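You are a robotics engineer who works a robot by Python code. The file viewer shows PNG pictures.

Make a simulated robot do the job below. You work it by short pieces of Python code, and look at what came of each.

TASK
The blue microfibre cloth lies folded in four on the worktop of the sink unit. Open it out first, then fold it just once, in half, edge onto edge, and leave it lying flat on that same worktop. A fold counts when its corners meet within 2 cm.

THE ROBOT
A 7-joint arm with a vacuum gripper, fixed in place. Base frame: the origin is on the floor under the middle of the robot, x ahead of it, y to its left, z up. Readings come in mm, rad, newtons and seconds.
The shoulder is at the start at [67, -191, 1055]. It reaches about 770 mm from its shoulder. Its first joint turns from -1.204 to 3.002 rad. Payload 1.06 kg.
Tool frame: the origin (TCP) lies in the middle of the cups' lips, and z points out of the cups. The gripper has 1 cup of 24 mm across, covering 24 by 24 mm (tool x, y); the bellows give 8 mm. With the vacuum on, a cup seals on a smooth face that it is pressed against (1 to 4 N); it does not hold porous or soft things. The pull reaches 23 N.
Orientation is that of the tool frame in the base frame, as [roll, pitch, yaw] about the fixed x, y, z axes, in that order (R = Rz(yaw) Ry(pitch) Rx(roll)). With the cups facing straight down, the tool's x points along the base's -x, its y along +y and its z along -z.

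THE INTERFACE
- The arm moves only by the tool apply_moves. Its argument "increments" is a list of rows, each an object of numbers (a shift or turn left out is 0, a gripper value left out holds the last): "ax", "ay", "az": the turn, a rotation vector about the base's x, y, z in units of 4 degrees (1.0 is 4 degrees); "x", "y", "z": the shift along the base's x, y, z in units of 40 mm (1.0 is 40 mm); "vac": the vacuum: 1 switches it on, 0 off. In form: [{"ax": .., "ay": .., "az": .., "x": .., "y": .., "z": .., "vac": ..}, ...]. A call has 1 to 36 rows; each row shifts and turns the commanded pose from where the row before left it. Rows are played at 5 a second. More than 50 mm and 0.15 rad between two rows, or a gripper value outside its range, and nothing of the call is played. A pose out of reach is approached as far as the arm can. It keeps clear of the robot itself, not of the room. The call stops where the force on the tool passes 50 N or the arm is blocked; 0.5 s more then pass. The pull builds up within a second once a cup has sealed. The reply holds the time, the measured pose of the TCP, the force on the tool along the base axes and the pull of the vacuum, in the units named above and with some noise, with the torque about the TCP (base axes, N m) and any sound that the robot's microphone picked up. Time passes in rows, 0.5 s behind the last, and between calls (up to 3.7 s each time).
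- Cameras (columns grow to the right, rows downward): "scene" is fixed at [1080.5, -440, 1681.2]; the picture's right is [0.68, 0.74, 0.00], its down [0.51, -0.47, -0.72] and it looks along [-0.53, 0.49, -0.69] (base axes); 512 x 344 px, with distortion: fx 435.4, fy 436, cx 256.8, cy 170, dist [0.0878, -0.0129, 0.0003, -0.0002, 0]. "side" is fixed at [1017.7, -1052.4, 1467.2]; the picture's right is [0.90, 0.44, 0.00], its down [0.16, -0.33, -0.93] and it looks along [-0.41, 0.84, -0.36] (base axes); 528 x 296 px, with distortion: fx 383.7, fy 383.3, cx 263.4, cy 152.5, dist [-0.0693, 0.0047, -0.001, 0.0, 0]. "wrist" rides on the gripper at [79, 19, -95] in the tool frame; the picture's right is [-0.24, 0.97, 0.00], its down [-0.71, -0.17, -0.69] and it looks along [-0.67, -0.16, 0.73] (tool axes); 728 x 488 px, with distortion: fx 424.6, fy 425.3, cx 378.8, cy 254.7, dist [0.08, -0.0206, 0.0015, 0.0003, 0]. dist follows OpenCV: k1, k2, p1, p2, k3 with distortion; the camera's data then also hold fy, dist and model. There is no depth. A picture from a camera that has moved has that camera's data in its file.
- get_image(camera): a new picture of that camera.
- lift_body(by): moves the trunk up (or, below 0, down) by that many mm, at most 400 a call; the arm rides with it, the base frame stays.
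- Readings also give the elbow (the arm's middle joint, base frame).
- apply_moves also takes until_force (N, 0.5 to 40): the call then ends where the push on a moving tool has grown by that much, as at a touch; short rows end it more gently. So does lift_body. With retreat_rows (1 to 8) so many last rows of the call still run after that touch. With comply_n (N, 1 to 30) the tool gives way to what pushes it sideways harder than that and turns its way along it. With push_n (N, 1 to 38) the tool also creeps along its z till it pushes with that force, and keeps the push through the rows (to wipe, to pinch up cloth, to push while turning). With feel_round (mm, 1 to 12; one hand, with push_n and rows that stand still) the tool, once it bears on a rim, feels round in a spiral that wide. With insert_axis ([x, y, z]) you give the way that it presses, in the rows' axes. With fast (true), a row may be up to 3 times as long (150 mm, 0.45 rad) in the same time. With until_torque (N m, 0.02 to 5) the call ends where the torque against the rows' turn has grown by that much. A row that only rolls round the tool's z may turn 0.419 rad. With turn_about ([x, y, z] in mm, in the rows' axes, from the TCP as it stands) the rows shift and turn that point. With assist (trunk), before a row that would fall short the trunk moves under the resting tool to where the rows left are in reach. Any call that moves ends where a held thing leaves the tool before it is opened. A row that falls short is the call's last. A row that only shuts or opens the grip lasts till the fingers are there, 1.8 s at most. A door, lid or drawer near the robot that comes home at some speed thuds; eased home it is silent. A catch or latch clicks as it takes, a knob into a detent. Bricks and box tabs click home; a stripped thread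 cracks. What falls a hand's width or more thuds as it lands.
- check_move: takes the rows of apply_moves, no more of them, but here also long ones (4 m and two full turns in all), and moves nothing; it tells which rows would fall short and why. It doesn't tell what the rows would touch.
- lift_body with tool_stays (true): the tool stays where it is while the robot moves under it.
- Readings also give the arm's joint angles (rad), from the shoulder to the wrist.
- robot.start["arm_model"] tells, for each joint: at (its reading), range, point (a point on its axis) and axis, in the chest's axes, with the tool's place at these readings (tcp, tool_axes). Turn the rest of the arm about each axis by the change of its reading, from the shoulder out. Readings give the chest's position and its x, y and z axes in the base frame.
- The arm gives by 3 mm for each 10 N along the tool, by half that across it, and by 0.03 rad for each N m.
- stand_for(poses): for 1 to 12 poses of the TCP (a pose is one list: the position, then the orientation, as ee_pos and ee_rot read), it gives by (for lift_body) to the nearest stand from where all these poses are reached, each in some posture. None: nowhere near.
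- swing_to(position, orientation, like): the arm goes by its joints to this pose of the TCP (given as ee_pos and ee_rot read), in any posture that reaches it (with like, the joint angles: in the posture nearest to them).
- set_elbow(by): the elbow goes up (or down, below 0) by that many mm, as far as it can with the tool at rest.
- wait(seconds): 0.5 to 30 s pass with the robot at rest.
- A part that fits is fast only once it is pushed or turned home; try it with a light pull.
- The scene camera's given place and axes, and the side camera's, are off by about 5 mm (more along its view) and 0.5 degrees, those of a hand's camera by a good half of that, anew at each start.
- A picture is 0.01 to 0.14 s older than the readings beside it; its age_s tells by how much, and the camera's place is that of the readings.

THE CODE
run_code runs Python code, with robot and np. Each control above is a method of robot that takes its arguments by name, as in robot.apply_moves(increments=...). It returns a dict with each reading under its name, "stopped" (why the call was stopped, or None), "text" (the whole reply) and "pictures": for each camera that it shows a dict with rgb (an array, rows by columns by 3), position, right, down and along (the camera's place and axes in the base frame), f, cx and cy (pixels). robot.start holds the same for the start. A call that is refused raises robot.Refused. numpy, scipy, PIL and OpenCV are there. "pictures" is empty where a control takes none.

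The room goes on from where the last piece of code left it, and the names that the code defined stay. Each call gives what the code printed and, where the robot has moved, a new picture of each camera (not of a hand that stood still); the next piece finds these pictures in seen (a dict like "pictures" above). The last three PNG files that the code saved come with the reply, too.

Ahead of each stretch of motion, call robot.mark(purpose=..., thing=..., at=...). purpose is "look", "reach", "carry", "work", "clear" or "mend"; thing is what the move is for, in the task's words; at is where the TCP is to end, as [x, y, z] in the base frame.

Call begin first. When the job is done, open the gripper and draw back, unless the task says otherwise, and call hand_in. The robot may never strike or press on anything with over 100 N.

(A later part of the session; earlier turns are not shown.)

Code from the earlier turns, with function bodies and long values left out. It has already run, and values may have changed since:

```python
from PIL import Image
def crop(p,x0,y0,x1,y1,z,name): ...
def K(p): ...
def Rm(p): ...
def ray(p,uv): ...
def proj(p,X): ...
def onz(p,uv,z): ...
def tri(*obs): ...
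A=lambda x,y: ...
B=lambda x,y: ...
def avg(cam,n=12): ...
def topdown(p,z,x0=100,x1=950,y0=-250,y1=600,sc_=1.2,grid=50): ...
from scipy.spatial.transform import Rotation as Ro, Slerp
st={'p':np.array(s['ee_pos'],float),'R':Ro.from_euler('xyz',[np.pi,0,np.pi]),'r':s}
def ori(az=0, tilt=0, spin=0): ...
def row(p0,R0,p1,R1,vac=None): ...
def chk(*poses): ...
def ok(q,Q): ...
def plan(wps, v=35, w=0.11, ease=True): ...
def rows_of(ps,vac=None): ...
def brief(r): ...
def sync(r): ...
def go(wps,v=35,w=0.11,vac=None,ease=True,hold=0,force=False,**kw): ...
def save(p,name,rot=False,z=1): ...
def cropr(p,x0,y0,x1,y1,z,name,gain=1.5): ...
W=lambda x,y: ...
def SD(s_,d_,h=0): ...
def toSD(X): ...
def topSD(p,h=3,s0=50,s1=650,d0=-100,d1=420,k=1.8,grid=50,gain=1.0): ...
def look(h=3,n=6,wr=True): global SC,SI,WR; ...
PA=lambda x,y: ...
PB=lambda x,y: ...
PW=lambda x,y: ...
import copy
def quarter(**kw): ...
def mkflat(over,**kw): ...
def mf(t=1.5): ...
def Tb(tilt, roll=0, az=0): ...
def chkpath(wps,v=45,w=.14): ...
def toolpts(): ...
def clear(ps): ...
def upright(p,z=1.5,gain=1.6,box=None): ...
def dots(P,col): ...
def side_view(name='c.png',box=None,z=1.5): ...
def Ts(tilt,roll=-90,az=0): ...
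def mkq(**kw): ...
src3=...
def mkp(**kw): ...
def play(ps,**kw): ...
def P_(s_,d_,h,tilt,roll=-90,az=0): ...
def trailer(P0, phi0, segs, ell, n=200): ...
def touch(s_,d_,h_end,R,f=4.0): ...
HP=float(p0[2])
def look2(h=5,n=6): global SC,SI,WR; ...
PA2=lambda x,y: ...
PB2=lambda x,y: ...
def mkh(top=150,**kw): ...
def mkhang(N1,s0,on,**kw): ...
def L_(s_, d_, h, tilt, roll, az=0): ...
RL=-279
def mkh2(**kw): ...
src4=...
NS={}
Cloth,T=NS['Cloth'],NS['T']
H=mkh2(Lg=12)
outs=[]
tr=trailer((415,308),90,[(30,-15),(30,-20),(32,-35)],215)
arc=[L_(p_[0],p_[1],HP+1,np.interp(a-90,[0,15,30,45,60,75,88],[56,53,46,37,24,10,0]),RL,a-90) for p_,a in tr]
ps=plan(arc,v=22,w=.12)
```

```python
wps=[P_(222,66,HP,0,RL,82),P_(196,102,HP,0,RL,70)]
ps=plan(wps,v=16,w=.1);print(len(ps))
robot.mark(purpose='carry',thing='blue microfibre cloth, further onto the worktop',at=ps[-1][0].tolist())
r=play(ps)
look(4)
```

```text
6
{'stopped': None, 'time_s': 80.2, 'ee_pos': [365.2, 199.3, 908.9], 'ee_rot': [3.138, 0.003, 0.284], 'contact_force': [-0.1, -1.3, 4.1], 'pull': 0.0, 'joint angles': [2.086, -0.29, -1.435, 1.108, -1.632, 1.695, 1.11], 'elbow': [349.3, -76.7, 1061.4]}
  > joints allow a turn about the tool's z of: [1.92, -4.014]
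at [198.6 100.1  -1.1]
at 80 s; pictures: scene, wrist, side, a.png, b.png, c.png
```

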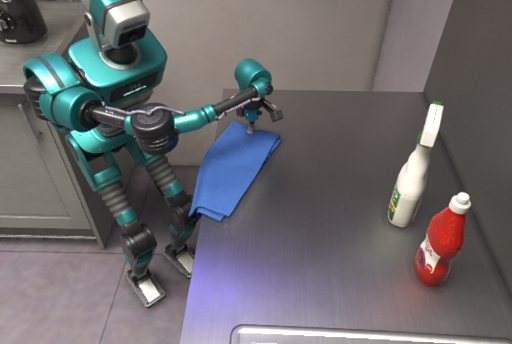

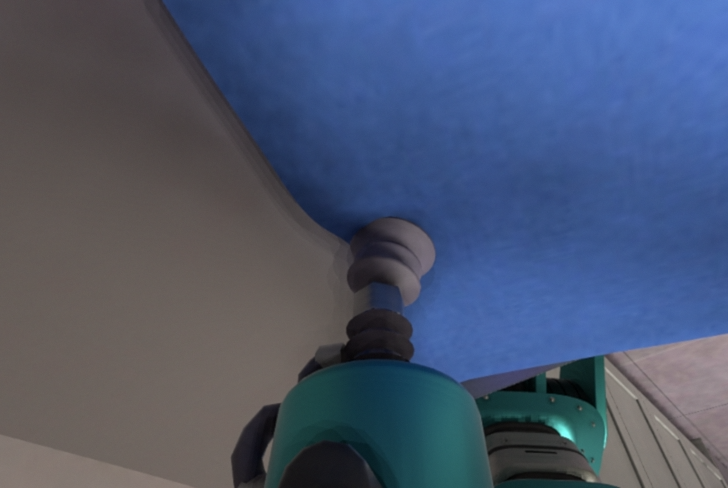

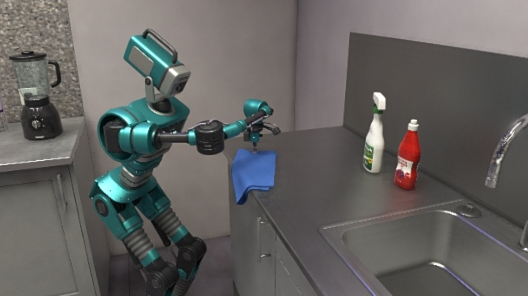

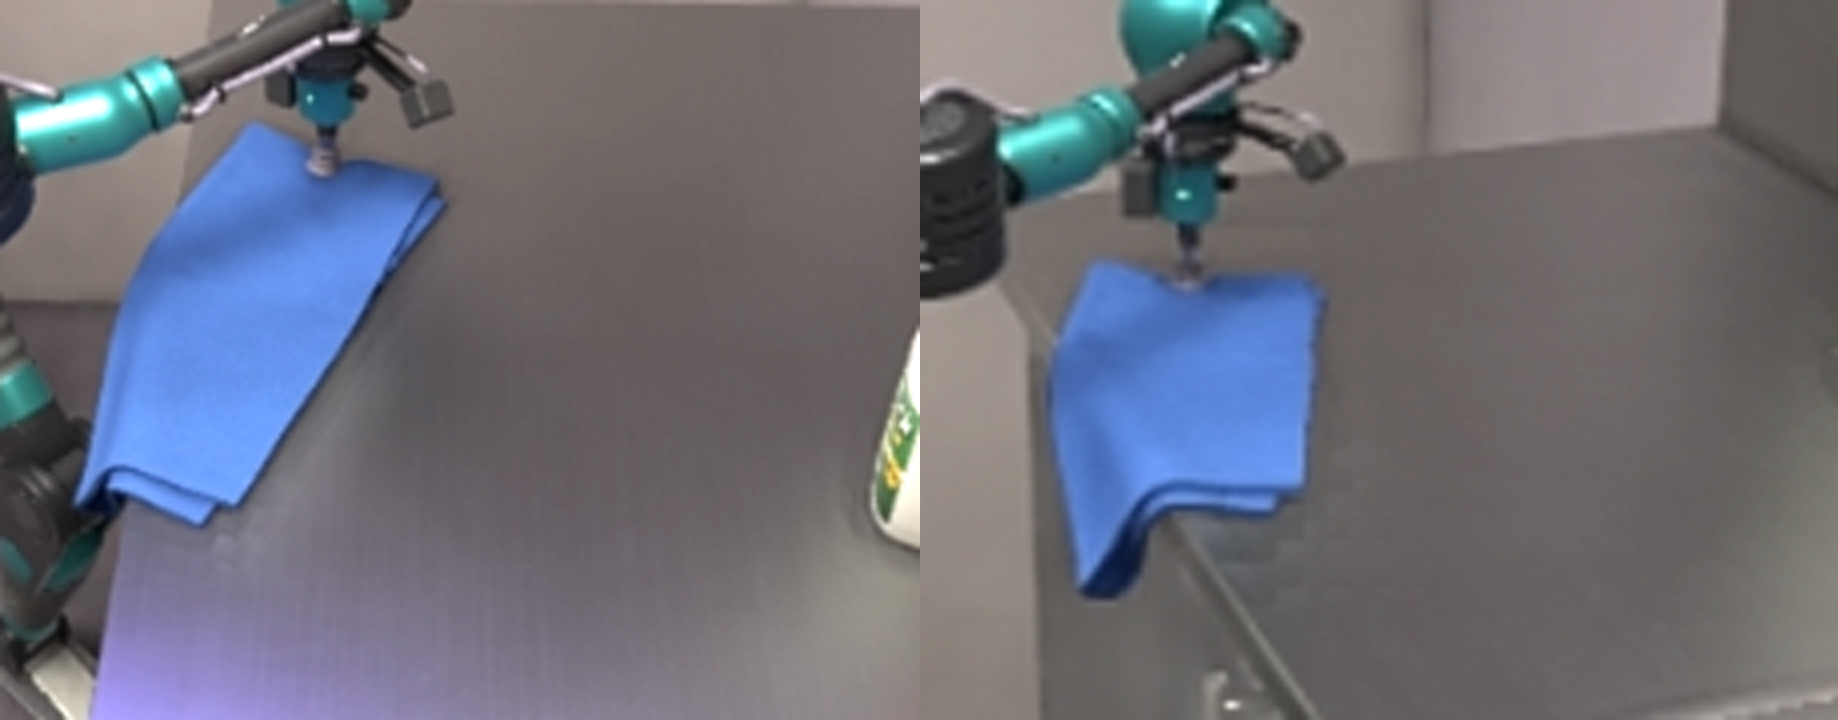

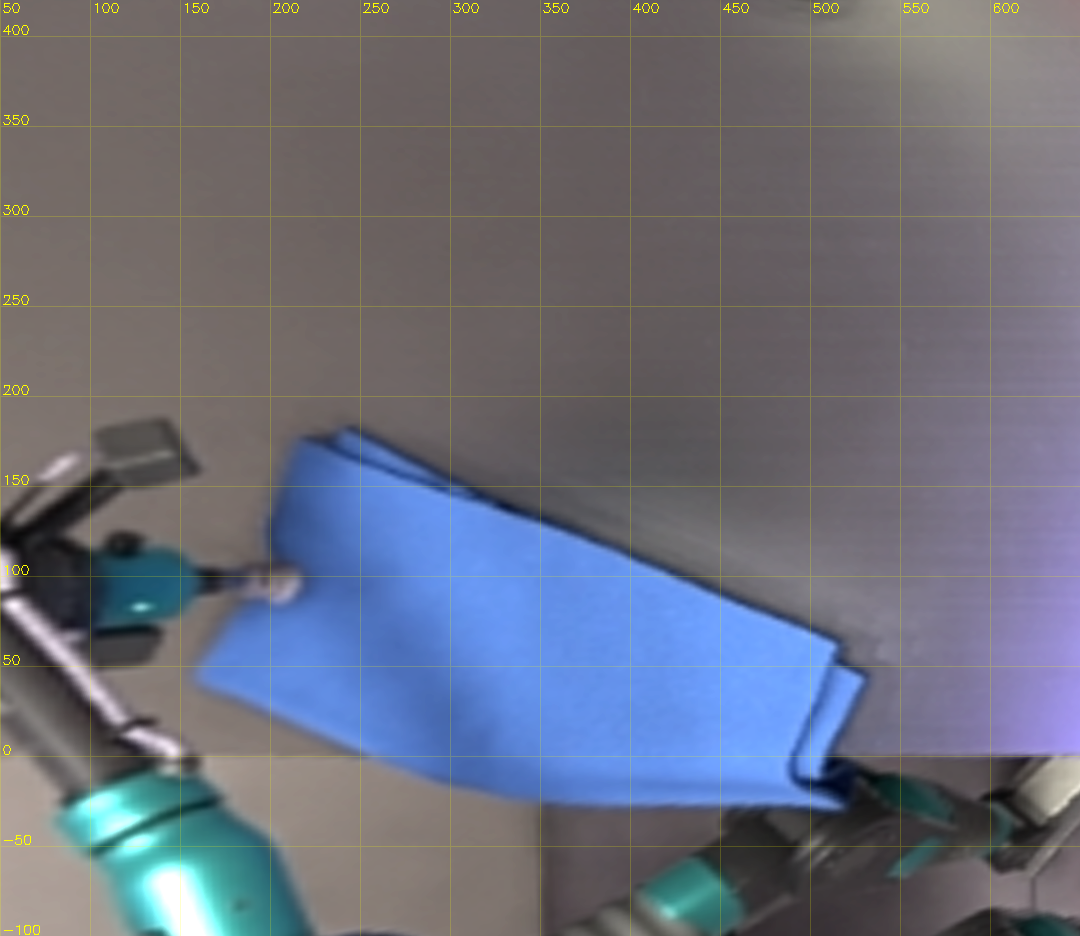

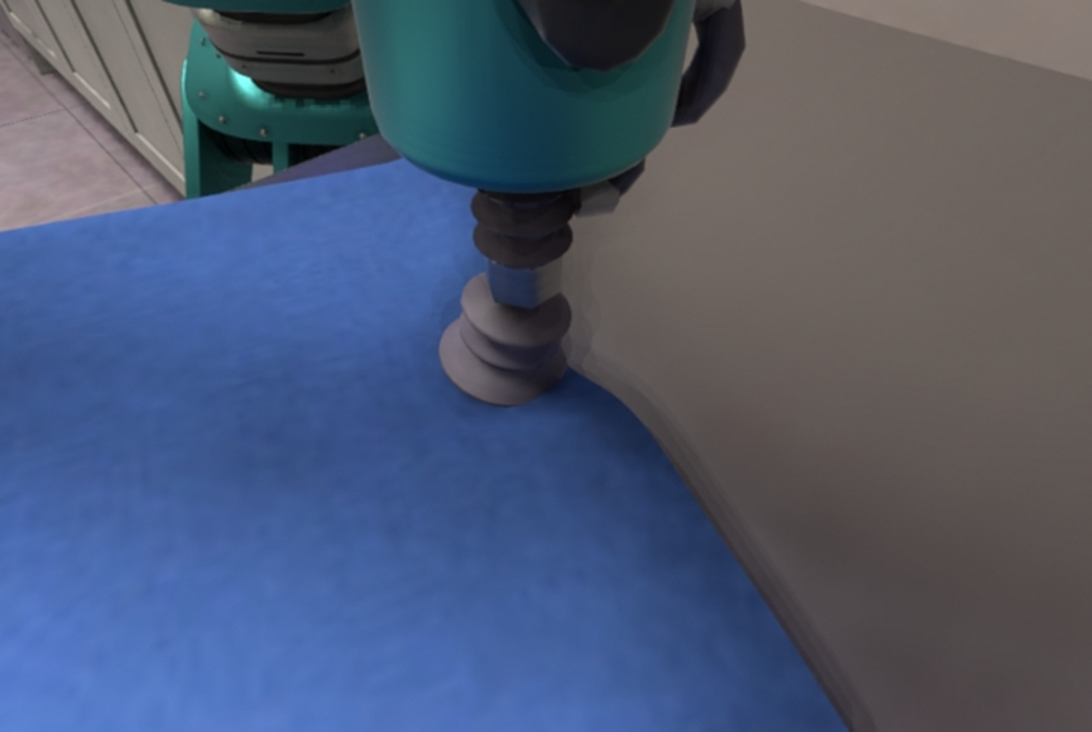

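```python
def drape(c):
    y=c.x[...,1].copy();k=y<8;a=np.clip((8-y)/14,0,1.4);rest=np.maximum(8-y-14*1.4,0)
    c.x[...,1]=np.where(k,8-14*np.sin(a)-rest*np.cos(1.4),y);c.x[...,2]=np.where(k,c.th/2-14*(1-np.cos(a))-rest*np.sin(1.4),c.th/2)
def place(c,uv0,at,ang):
    a=np.radians(ang);R2=np.array([[np.cos(a),-np.sin(a)],[np.sin(a),np.cos(a)]]);c.x[...,:2]=(c.uv-uv0)@R2.T+at;drape(c)
def over(c): return round(float((c.x[...,1]<0).mean()),2)
B0=Cloth(N=17,N1=9,L=320,mt=.27,mc=1.,mu=1.6,shear=1,dt=.0018,th=8,Lg=16);place(B0,(80,305),(203,98),66);B0.put((203,98,2),T());B0.grab(12);B0.move(t=.3,snap=0);print(B0.corners().tolist())
for path in ([],[(200,170)],[(190,200)],[(200,170),(260,250)],[(200,170),(260,250),(340,285)]):
    c=copy.deepcopy(B0)
    for a,b in path:c.move((a,b,2),v=150,snap=0)
    c.move(t=.15,snap=0);c.pin=None;c.put((300,-300,300));x0=c.x.copy();res=[]
    cs=c.corners().tolist()
    for mt in (.27,.22,.18,.14,.1):
        c.mt=mt;c.move(t=.35,snap=0);res.append(round(float(np.abs(c.x-x0).max())))
        if res[-1]>15:break
    print(path,cs,res)
```

```text
[[417.0, 4.0, -134.0], [149.0, 38.0, 4.0], [504.0, -1.0, -2.0], [235.0, 173.0, 4.0]]
[] [[362.0, -10.0, -177.0], [139.0, 51.0, 4.0], [476.0, -8.0, -66.0], [253.0, 165.0, 4.0]] [375]
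[(200, 170)] [[159.0, -1.0, -143.0], [123.0, 176.0, 4.0], [318.0, -7.0, -126.0], [282.0, 195.0, 4.0]] [100]
[(190, 200)] [[139.0, -10.0, -111.0], [113.0, 210.0, 4.0], [298.0, -3.0, -98.0], [273.0, 222.0, 4.0]] [38]
[(200, 170), (260, 250)] [[140.0, -5.0, -38.0], [188.0, 279.0, 4.0], [298.0, -6.0, -62.0], [347.0, 255.0, 4.0]] [2, 2, 2, 34]
[(200, 170), (260, 250), (340, 285)] [[150.0, 42.0, 4.0], [280.0, 334.0, 4.0], [296.0, -13.0, -19.0], [426.0, 270.0, 4.0]] [1, 1, 1, 1, 1]
at 80 s; pictures: none, as the robot has not moved
```

```python
wps=[L_(208,150,HP,10,RL,56),L_(235,210,HP+1,30,RL,40),L_(272,260,HP+1,45,RL,27),L_(305,290,HP+1,52,RL,18)]
ps=plan(wps,v=22,w=.12);print(len(ps),clear(ps[-3:]))
robot.mark(purpose='mend',thing='blue microfibre cloth, too far over the edge to let go',at=ps[-1][0].tolist())
r=play(ps)
look(4)
```

```text
13 (2.4, 1, [0.0, 12.0, 0.0])
{'stopped': None, 'time_s': 83.3, 'ee_pos': [577.6, 262.3, 920.7], 'ee_rot': [-2.244, 0.122, -0.56], 'contact_force': [-0.4, 0.1, 2.7], 'pull': 0.0, 'joint angles': [1.874, -0.257, -1.183, 0.623, -1.73, 0.794, 1.316], 'elbow': [348.6, -89.8, 1007.2]}
  > joints allow a turn about the tool's z of: [1.745, -4.189]
at [304.3 294.8  10.7]
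at 83 s; pictures: scene, wrist, side, a.png, b.png, c.png
```

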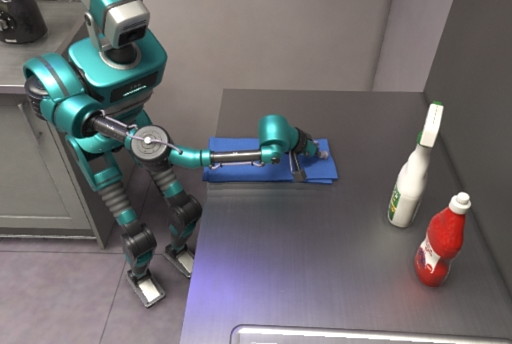

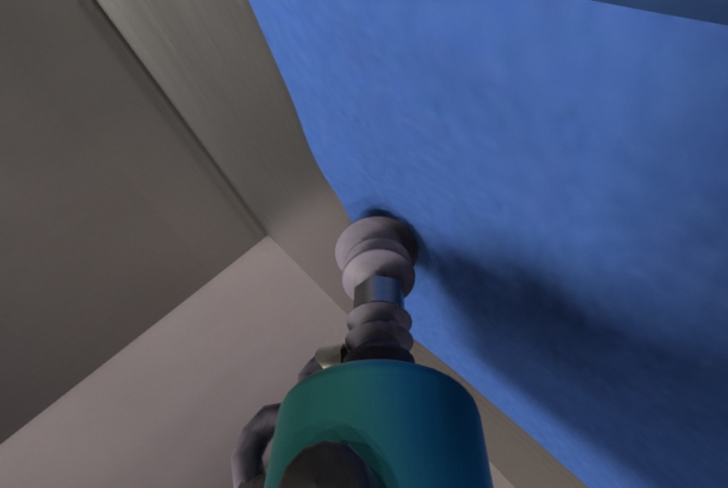

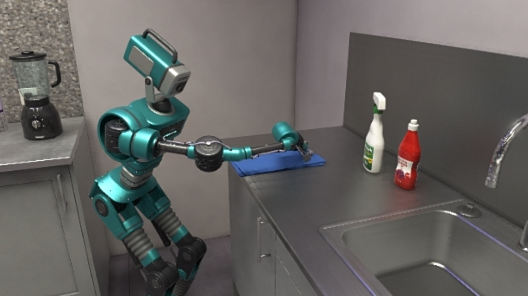

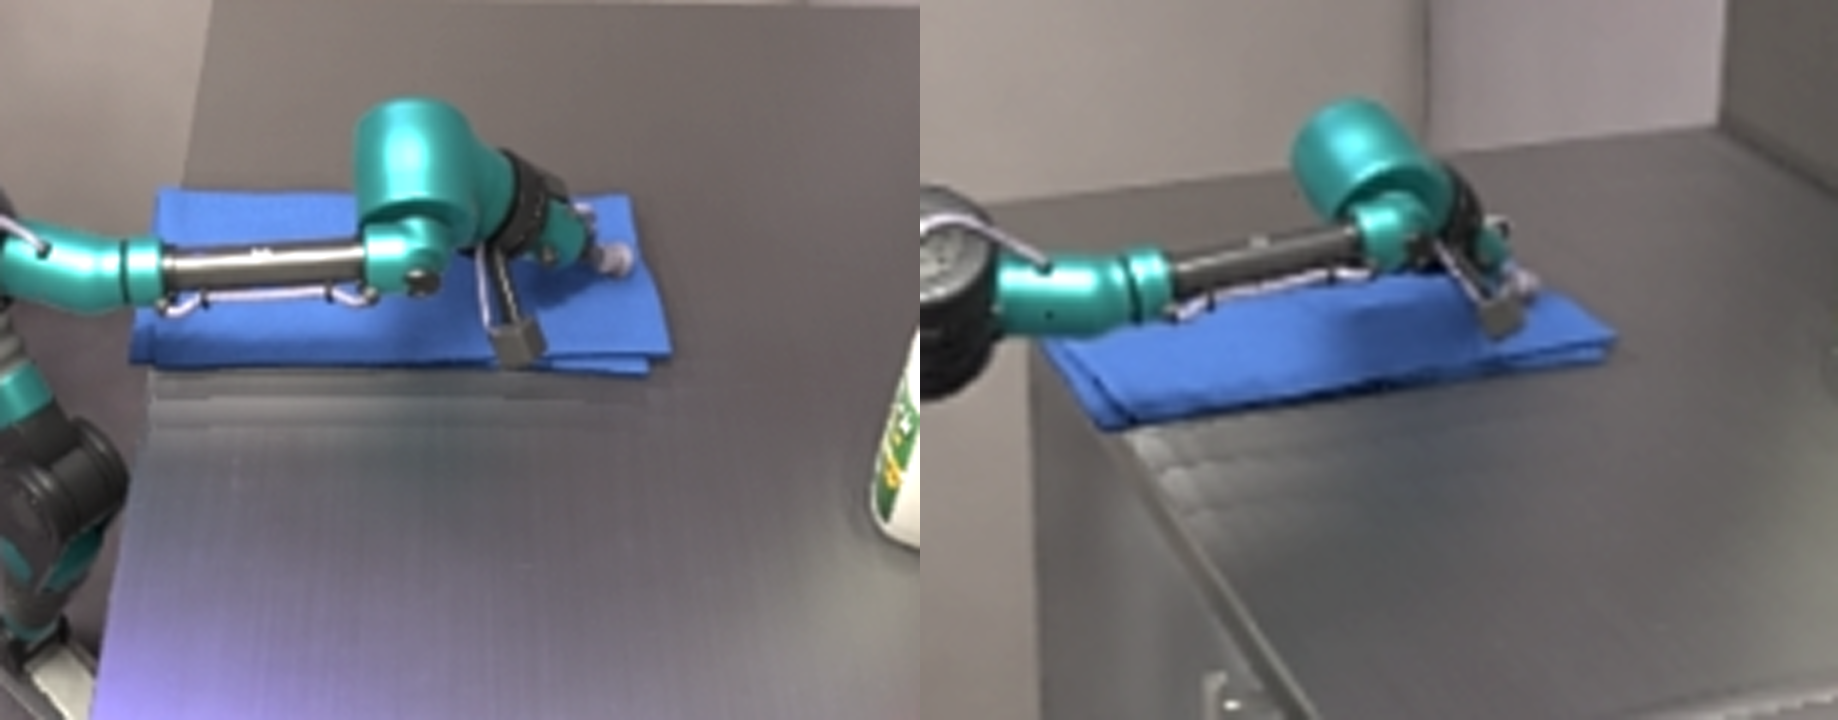

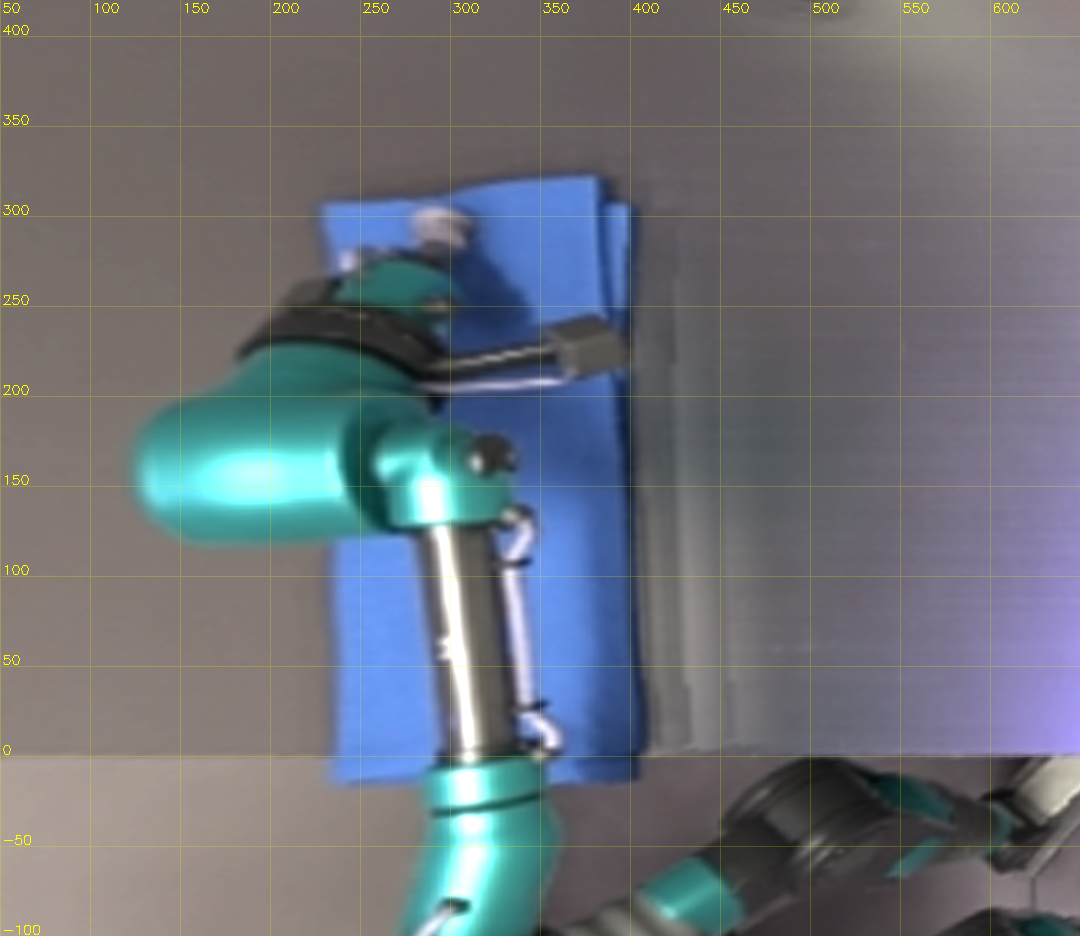

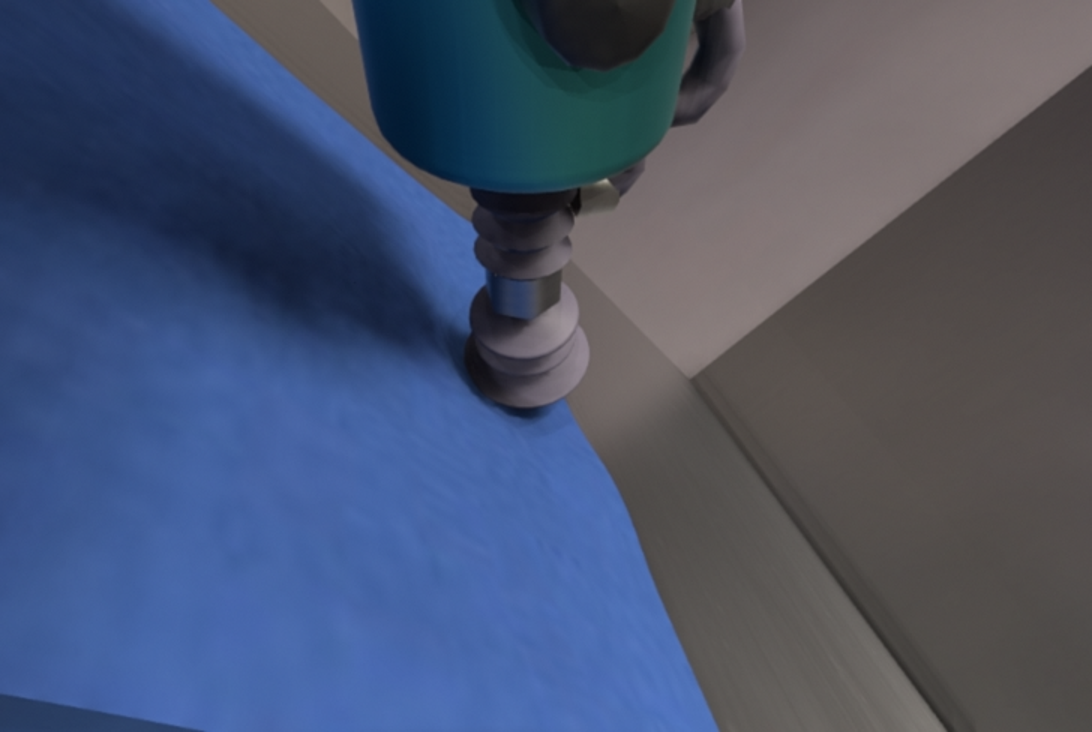

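```python
wps=[L_(292,242,HP+1,38,RL,14)]
ps=plan(wps,v=14,w=.1);print(len(ps))
robot.mark(purpose='carry',thing='blue microfibre cloth, toward the edge',at=ps[-1][0].tolist())
r=play(ps)
look(4)
```

```text
5
{'stopped': None, 'time_s': 84.8, 'ee_pos': [538.1, 238.0, 918.4], 'ee_rot': [-2.484, 0.096, -0.67], 'contact_force': [0.9, 0.4, 3.5], 'pull': 0.0, 'joint angles': [1.977, -0.185, -1.314, 0.85, -1.82, 1.044, 1.702], 'elbow': [356.1, -108.8, 1033.7]}
  > joints allow a turn about the tool's z of: [1.396, -4.712]
at [293.5 249.7   8.4]
at 85 s; pictures: scene, wrist, side, a.png, b.png, c.png
```

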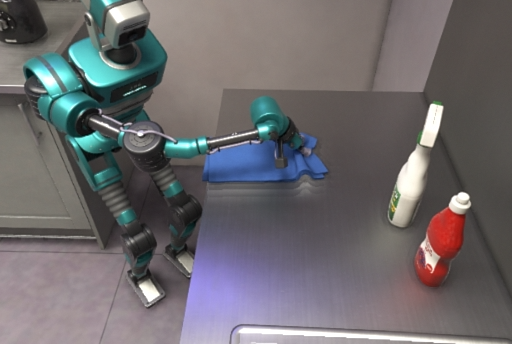

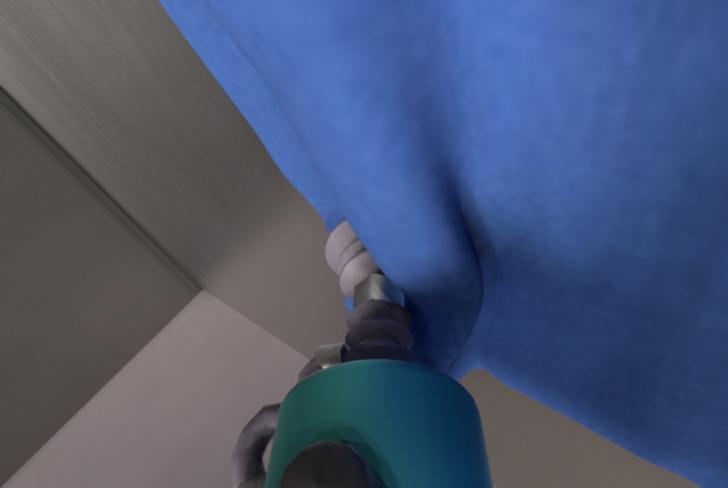

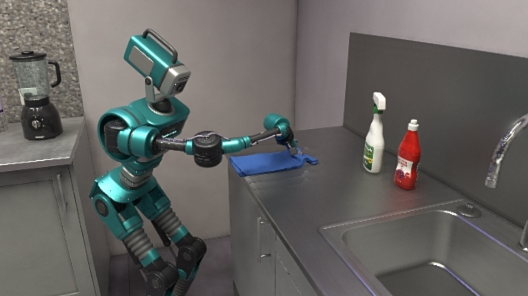

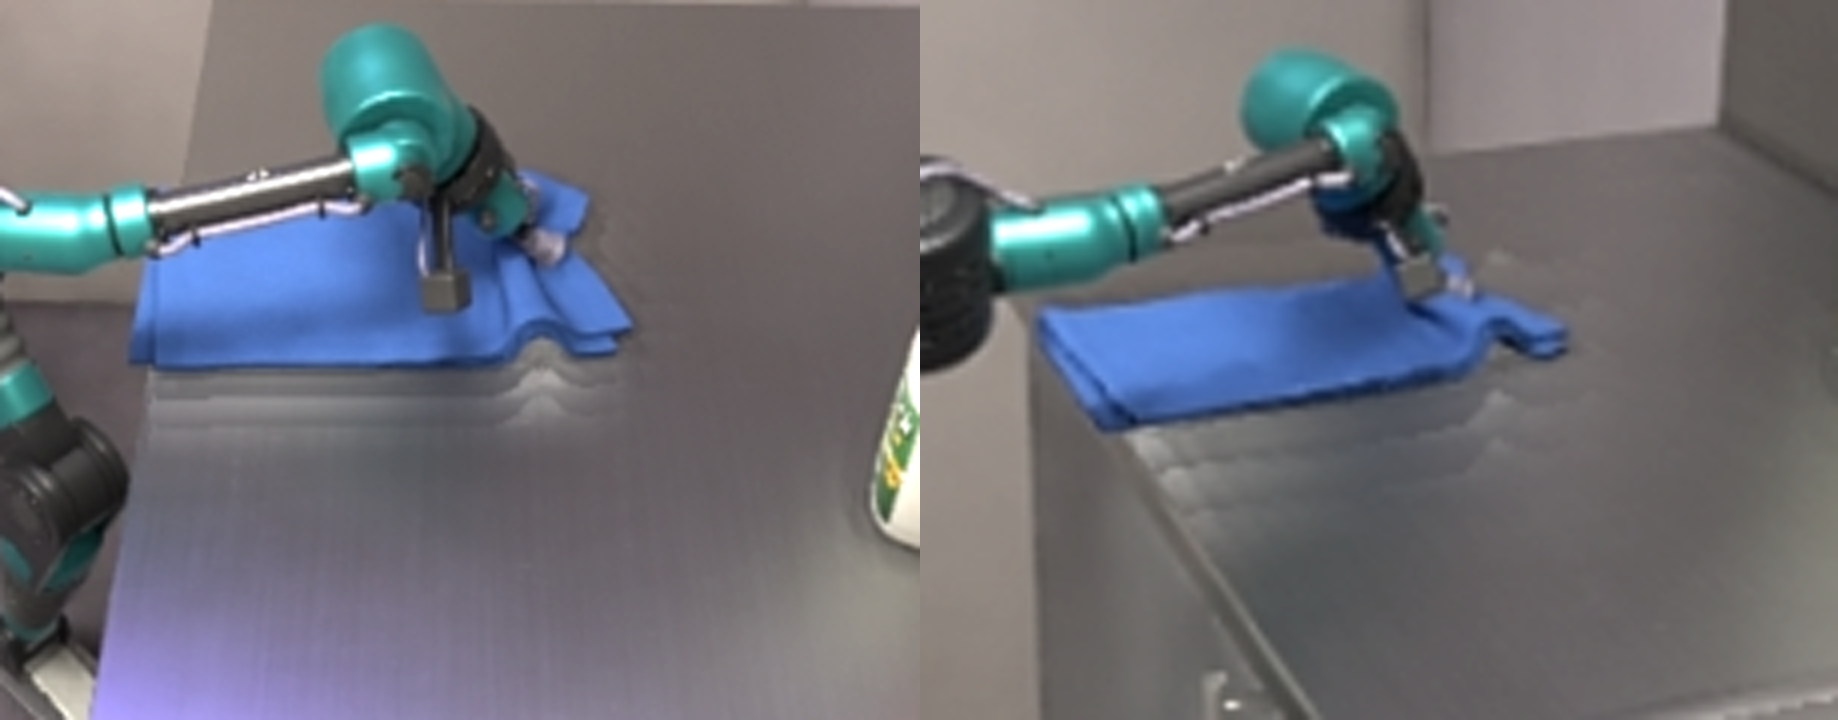

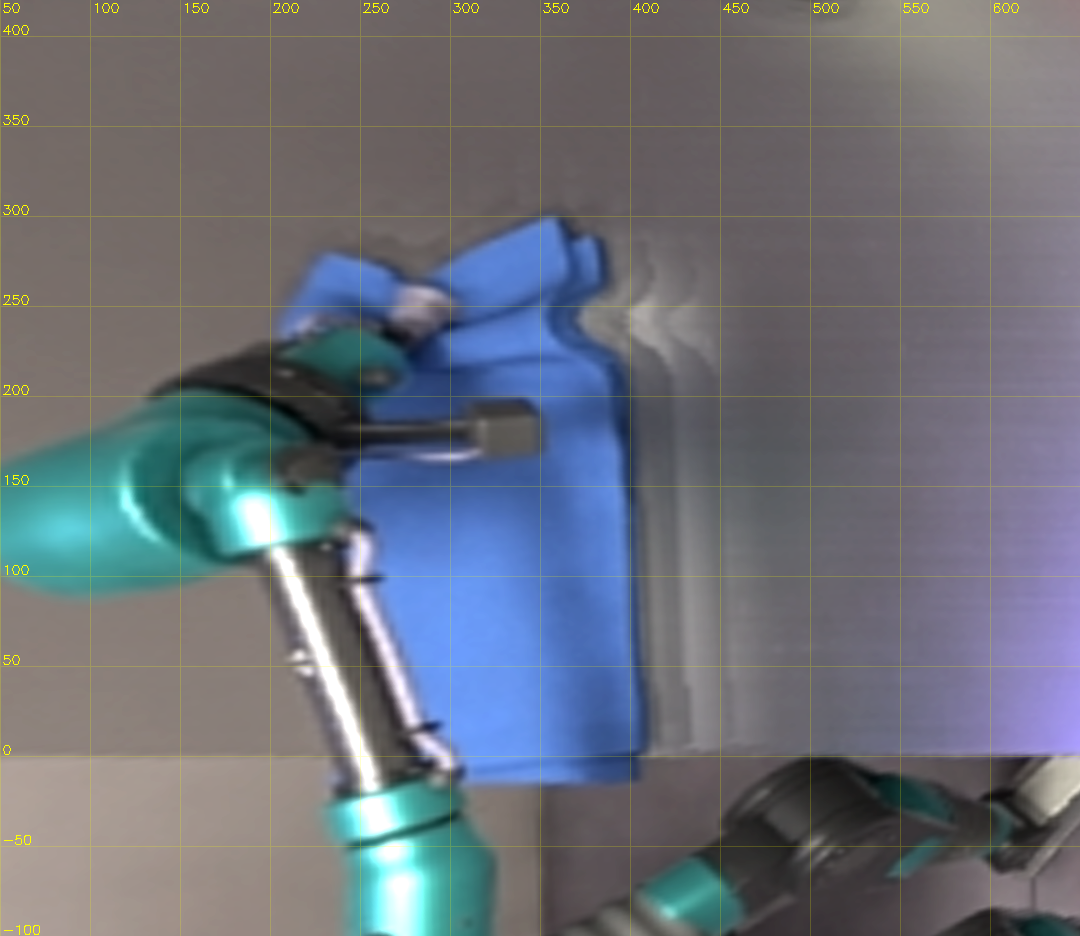

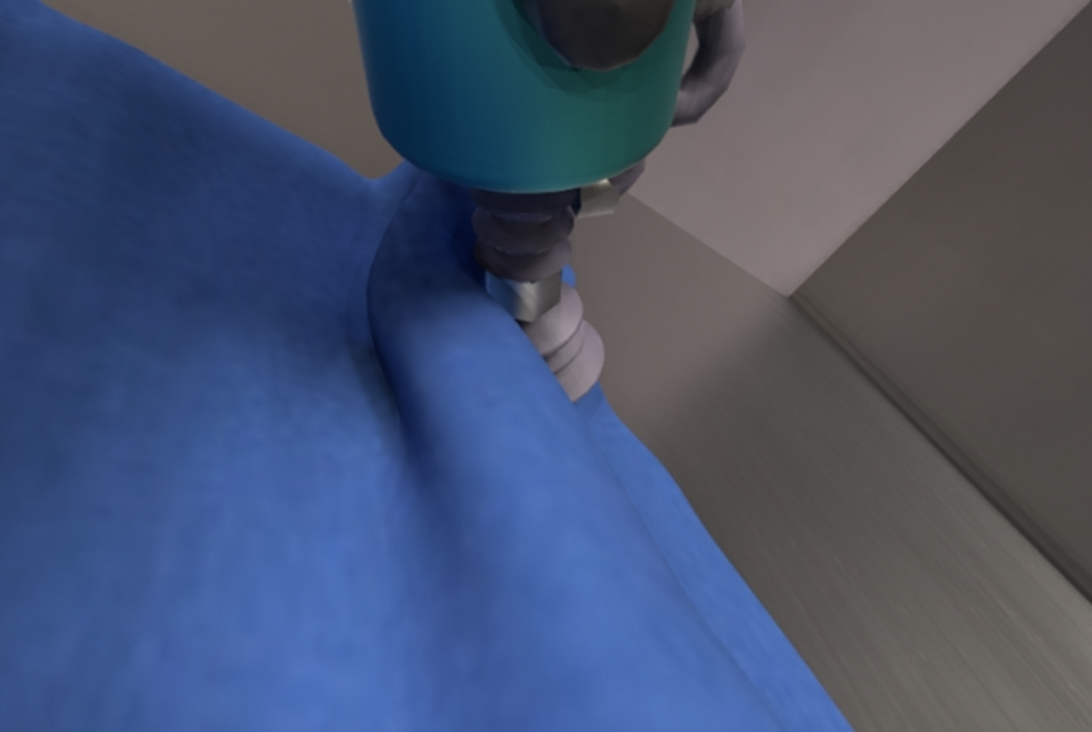

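```python
wps=[L_(294,246,38,36,RL,12),P_(318,125,42,4,RL,0),P_(320,110,20,0,RL,0)]
ps=plan(wps,v=35,w=.14);print(len(ps),clear(ps))
robot.mark(purpose='mend',thing='blue microfibre cloth, buckled by the push',at=SD(320,110,2).tolist())
r=play(ps);r=touch(320,110,-3,Tb(0,RL),3.0);HP=float(toSD(st['p'])[2]);p0=toSD(st['p'])
wps=[P_(p0[0]+75,p0[1]-50,HP,0,RL,14)]
robot.mark(purpose='carry',thing='blue microfibre cloth, toward the edge',at=wps[-1][0].tolist())
r=play(plan(wps,v=16))
look2(4)
```

```text
8 (17.5, 0, [0.0, 12.0, 0.0])
{'stopped': None, 'time_s': 86.7, 'ee_pos': [459.7, 118.9, 928.8], 'ee_rot': [3.14, -0.004, -0.943], 'contact_force': [-0.4, 0.3, -1.0], 'pull': 0.0, 'joint angles': [2.11, -0.075, -1.398, 1.038, -1.639, 1.735, 2.054], 'elbow': [363.8, -138.9, 1067.5]}
  > joints allow a turn about the tool's z of: [0.873, -5.061]
at [322.3 110.   18.8]
{'stopped': "stopped in row 6: the force on the tool changed by as much as was asked; the commanded pose now lies on the row's line, as far along as the tool got", 'time_s': 88.5, 'ee_pos': [460.5, 119.0, 911.4], 'ee_rot': [3.14, -0.004, -0.941], 'contact_force': [-0.8, 0.8, 2.5], 'pull': 0.1, 'joint angles': [2.084, -0.07, -1.414, 1.052, -1.655, 1.709, 2.058], 'elbow': [366.5, -143.5, 1060.6]}
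  > joints allow a turn about the tool's z of: [0.873, -5.061]
  > stopped in row 6: the force on the tool changed by as much as was asked; the commanded pose now lies on the row's line, as far along as the tool got
{'stopped': None, 'time_s': 90.2, 'ee_pos': [475.9, 30.2, 914.3], 'ee_rot': [-3.134, 0.001, -0.698], 'contact_force': [0.0, 0.5, 1.8], 'pull': 0.1, 'joint angles': [2.068, 0.204, -1.401, 1.264, -1.637, 1.716, 1.751], 'elbow': [367.1, -225.2, 1058.4]}
  > joints allow a turn about the tool's z of: [1.222, -4.712]
at [396.5  58.8   4.3]
at 90 s; pictures: scene, wrist, side, a.png, b.png, c.png
```

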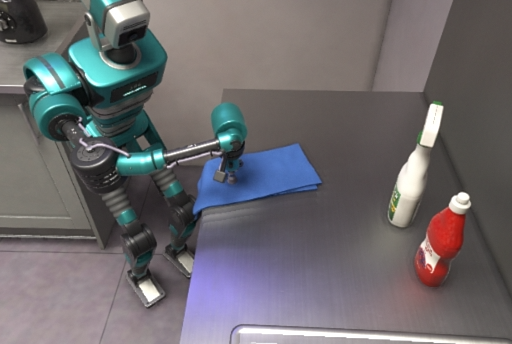

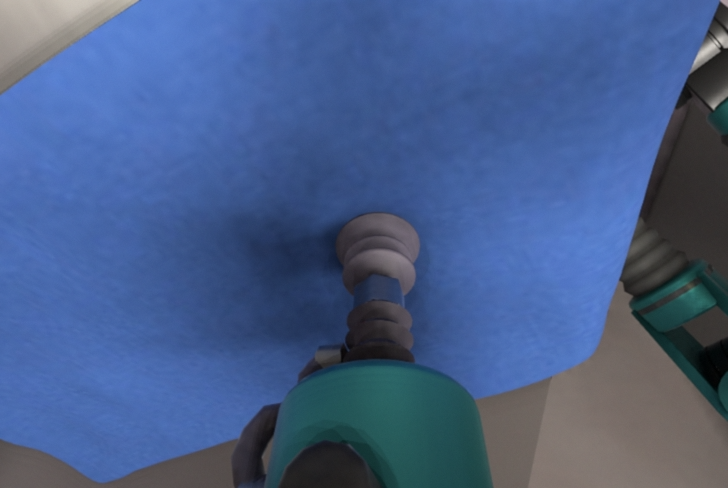

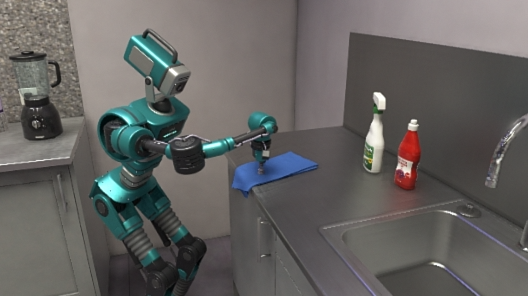

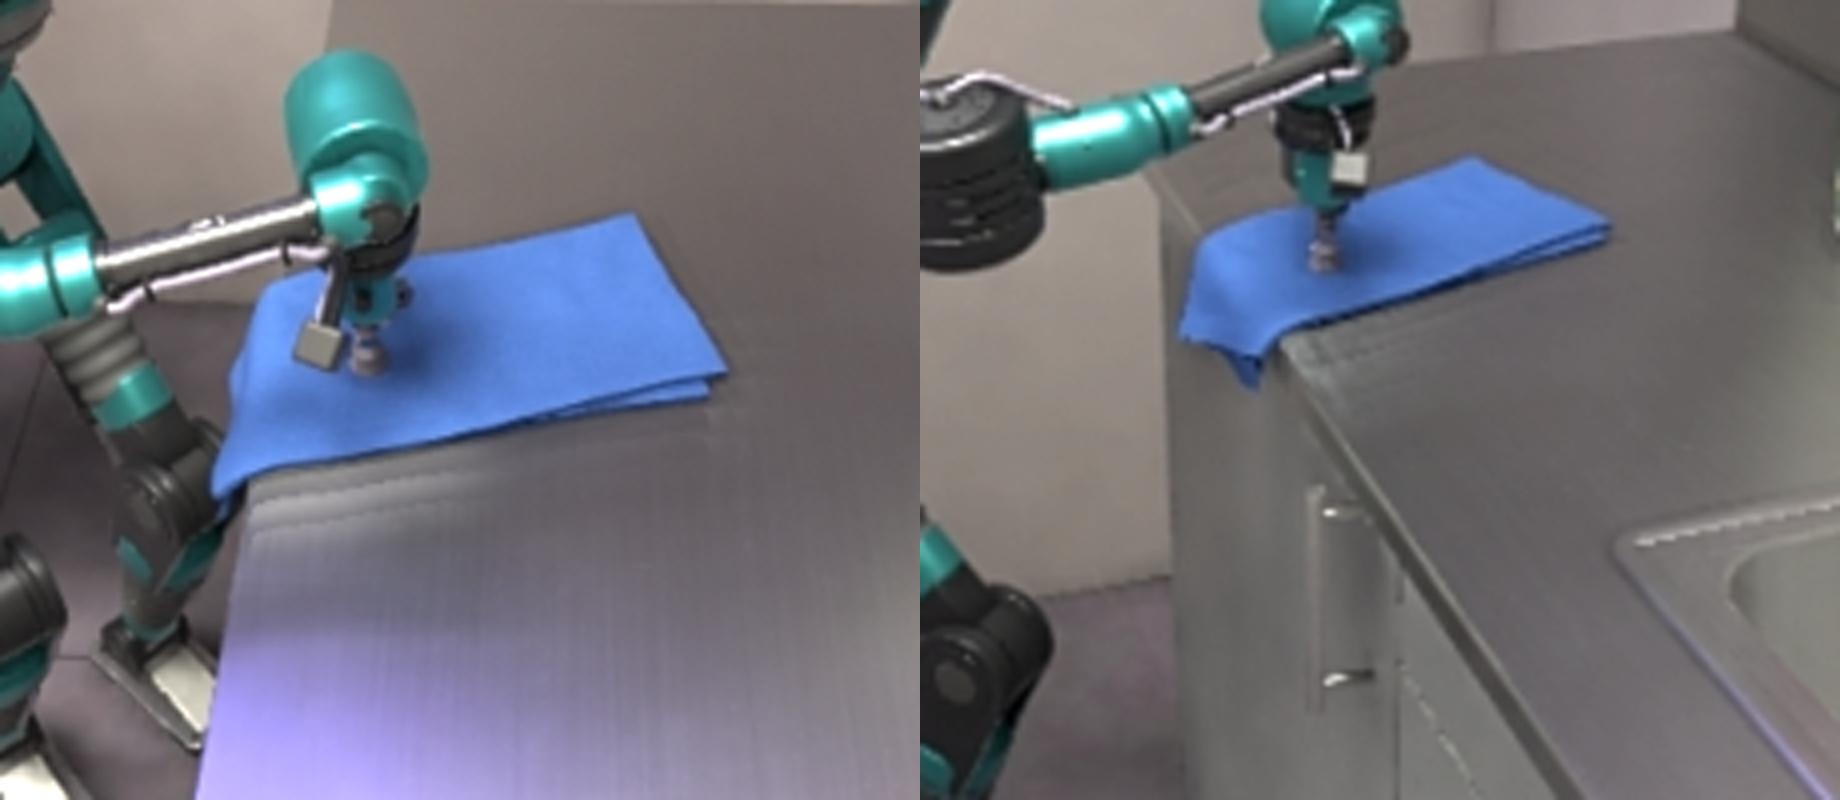

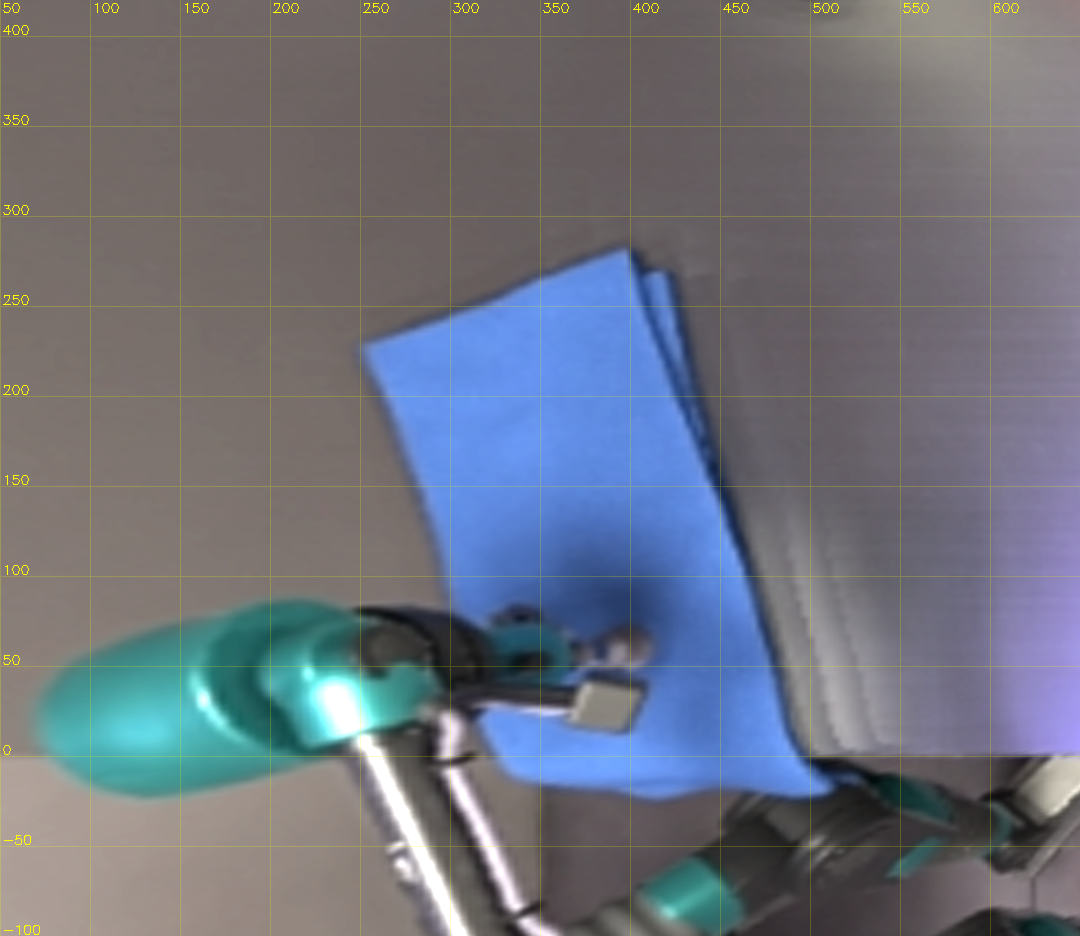

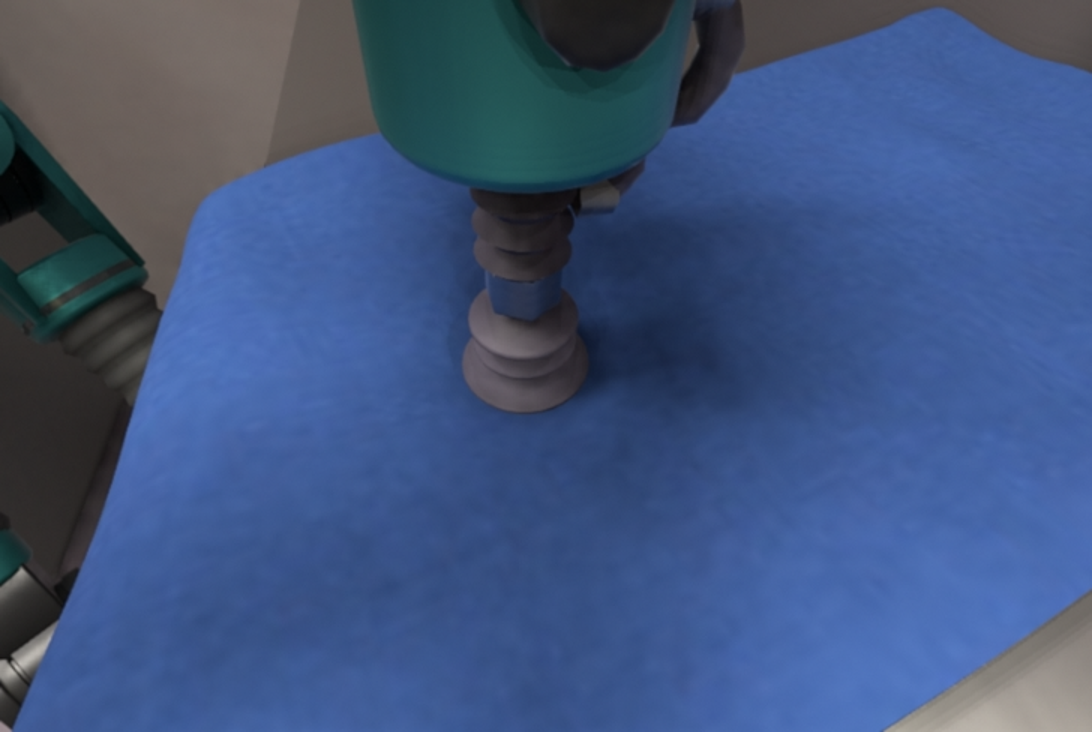

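```python
p0=toSD(st['p'])
wps=[P_(p0[0],p0[1]+4,30,0,RL,14),L_(412,170,42,18,RL,14),L_(424,250,20,38,RL,14)]
ps=plan(wps,v=35,w=.14);print(len(ps),clear(ps))
robot.mark(purpose='reach',thing='bare corner of the lower layer of the cloth',at=ps[-1][0].tolist())
r=play(ps)
look2(4)
Image.fromarray(topSD(WR,4,380,470,200,310,9,10,1.5)).save('b.png')
```

```text
8 (18.0, 0, [12.0, 0.0, 0.0])
{'stopped': None, 'time_s': 92.3, 'ee_pos': [633.8, 154.0, 940.0], 'ee_rot': [-2.482, 0.101, -0.658], 'contact_force': [-0.1, 0.5, 0.5], 'pull': 0.0, 'joint angles': [2.016, -0.168, -1.182, 0.426, -1.637, 1.086, 1.187], 'elbow': [359.3, -117.8, 1046.6]}
  > joints allow a turn about the tool's z of: [1.745, -4.189]
at [420.6 258.   30. ]
at 92 s; pictures: scene, wrist, side, a.png, c.png, b.png
```

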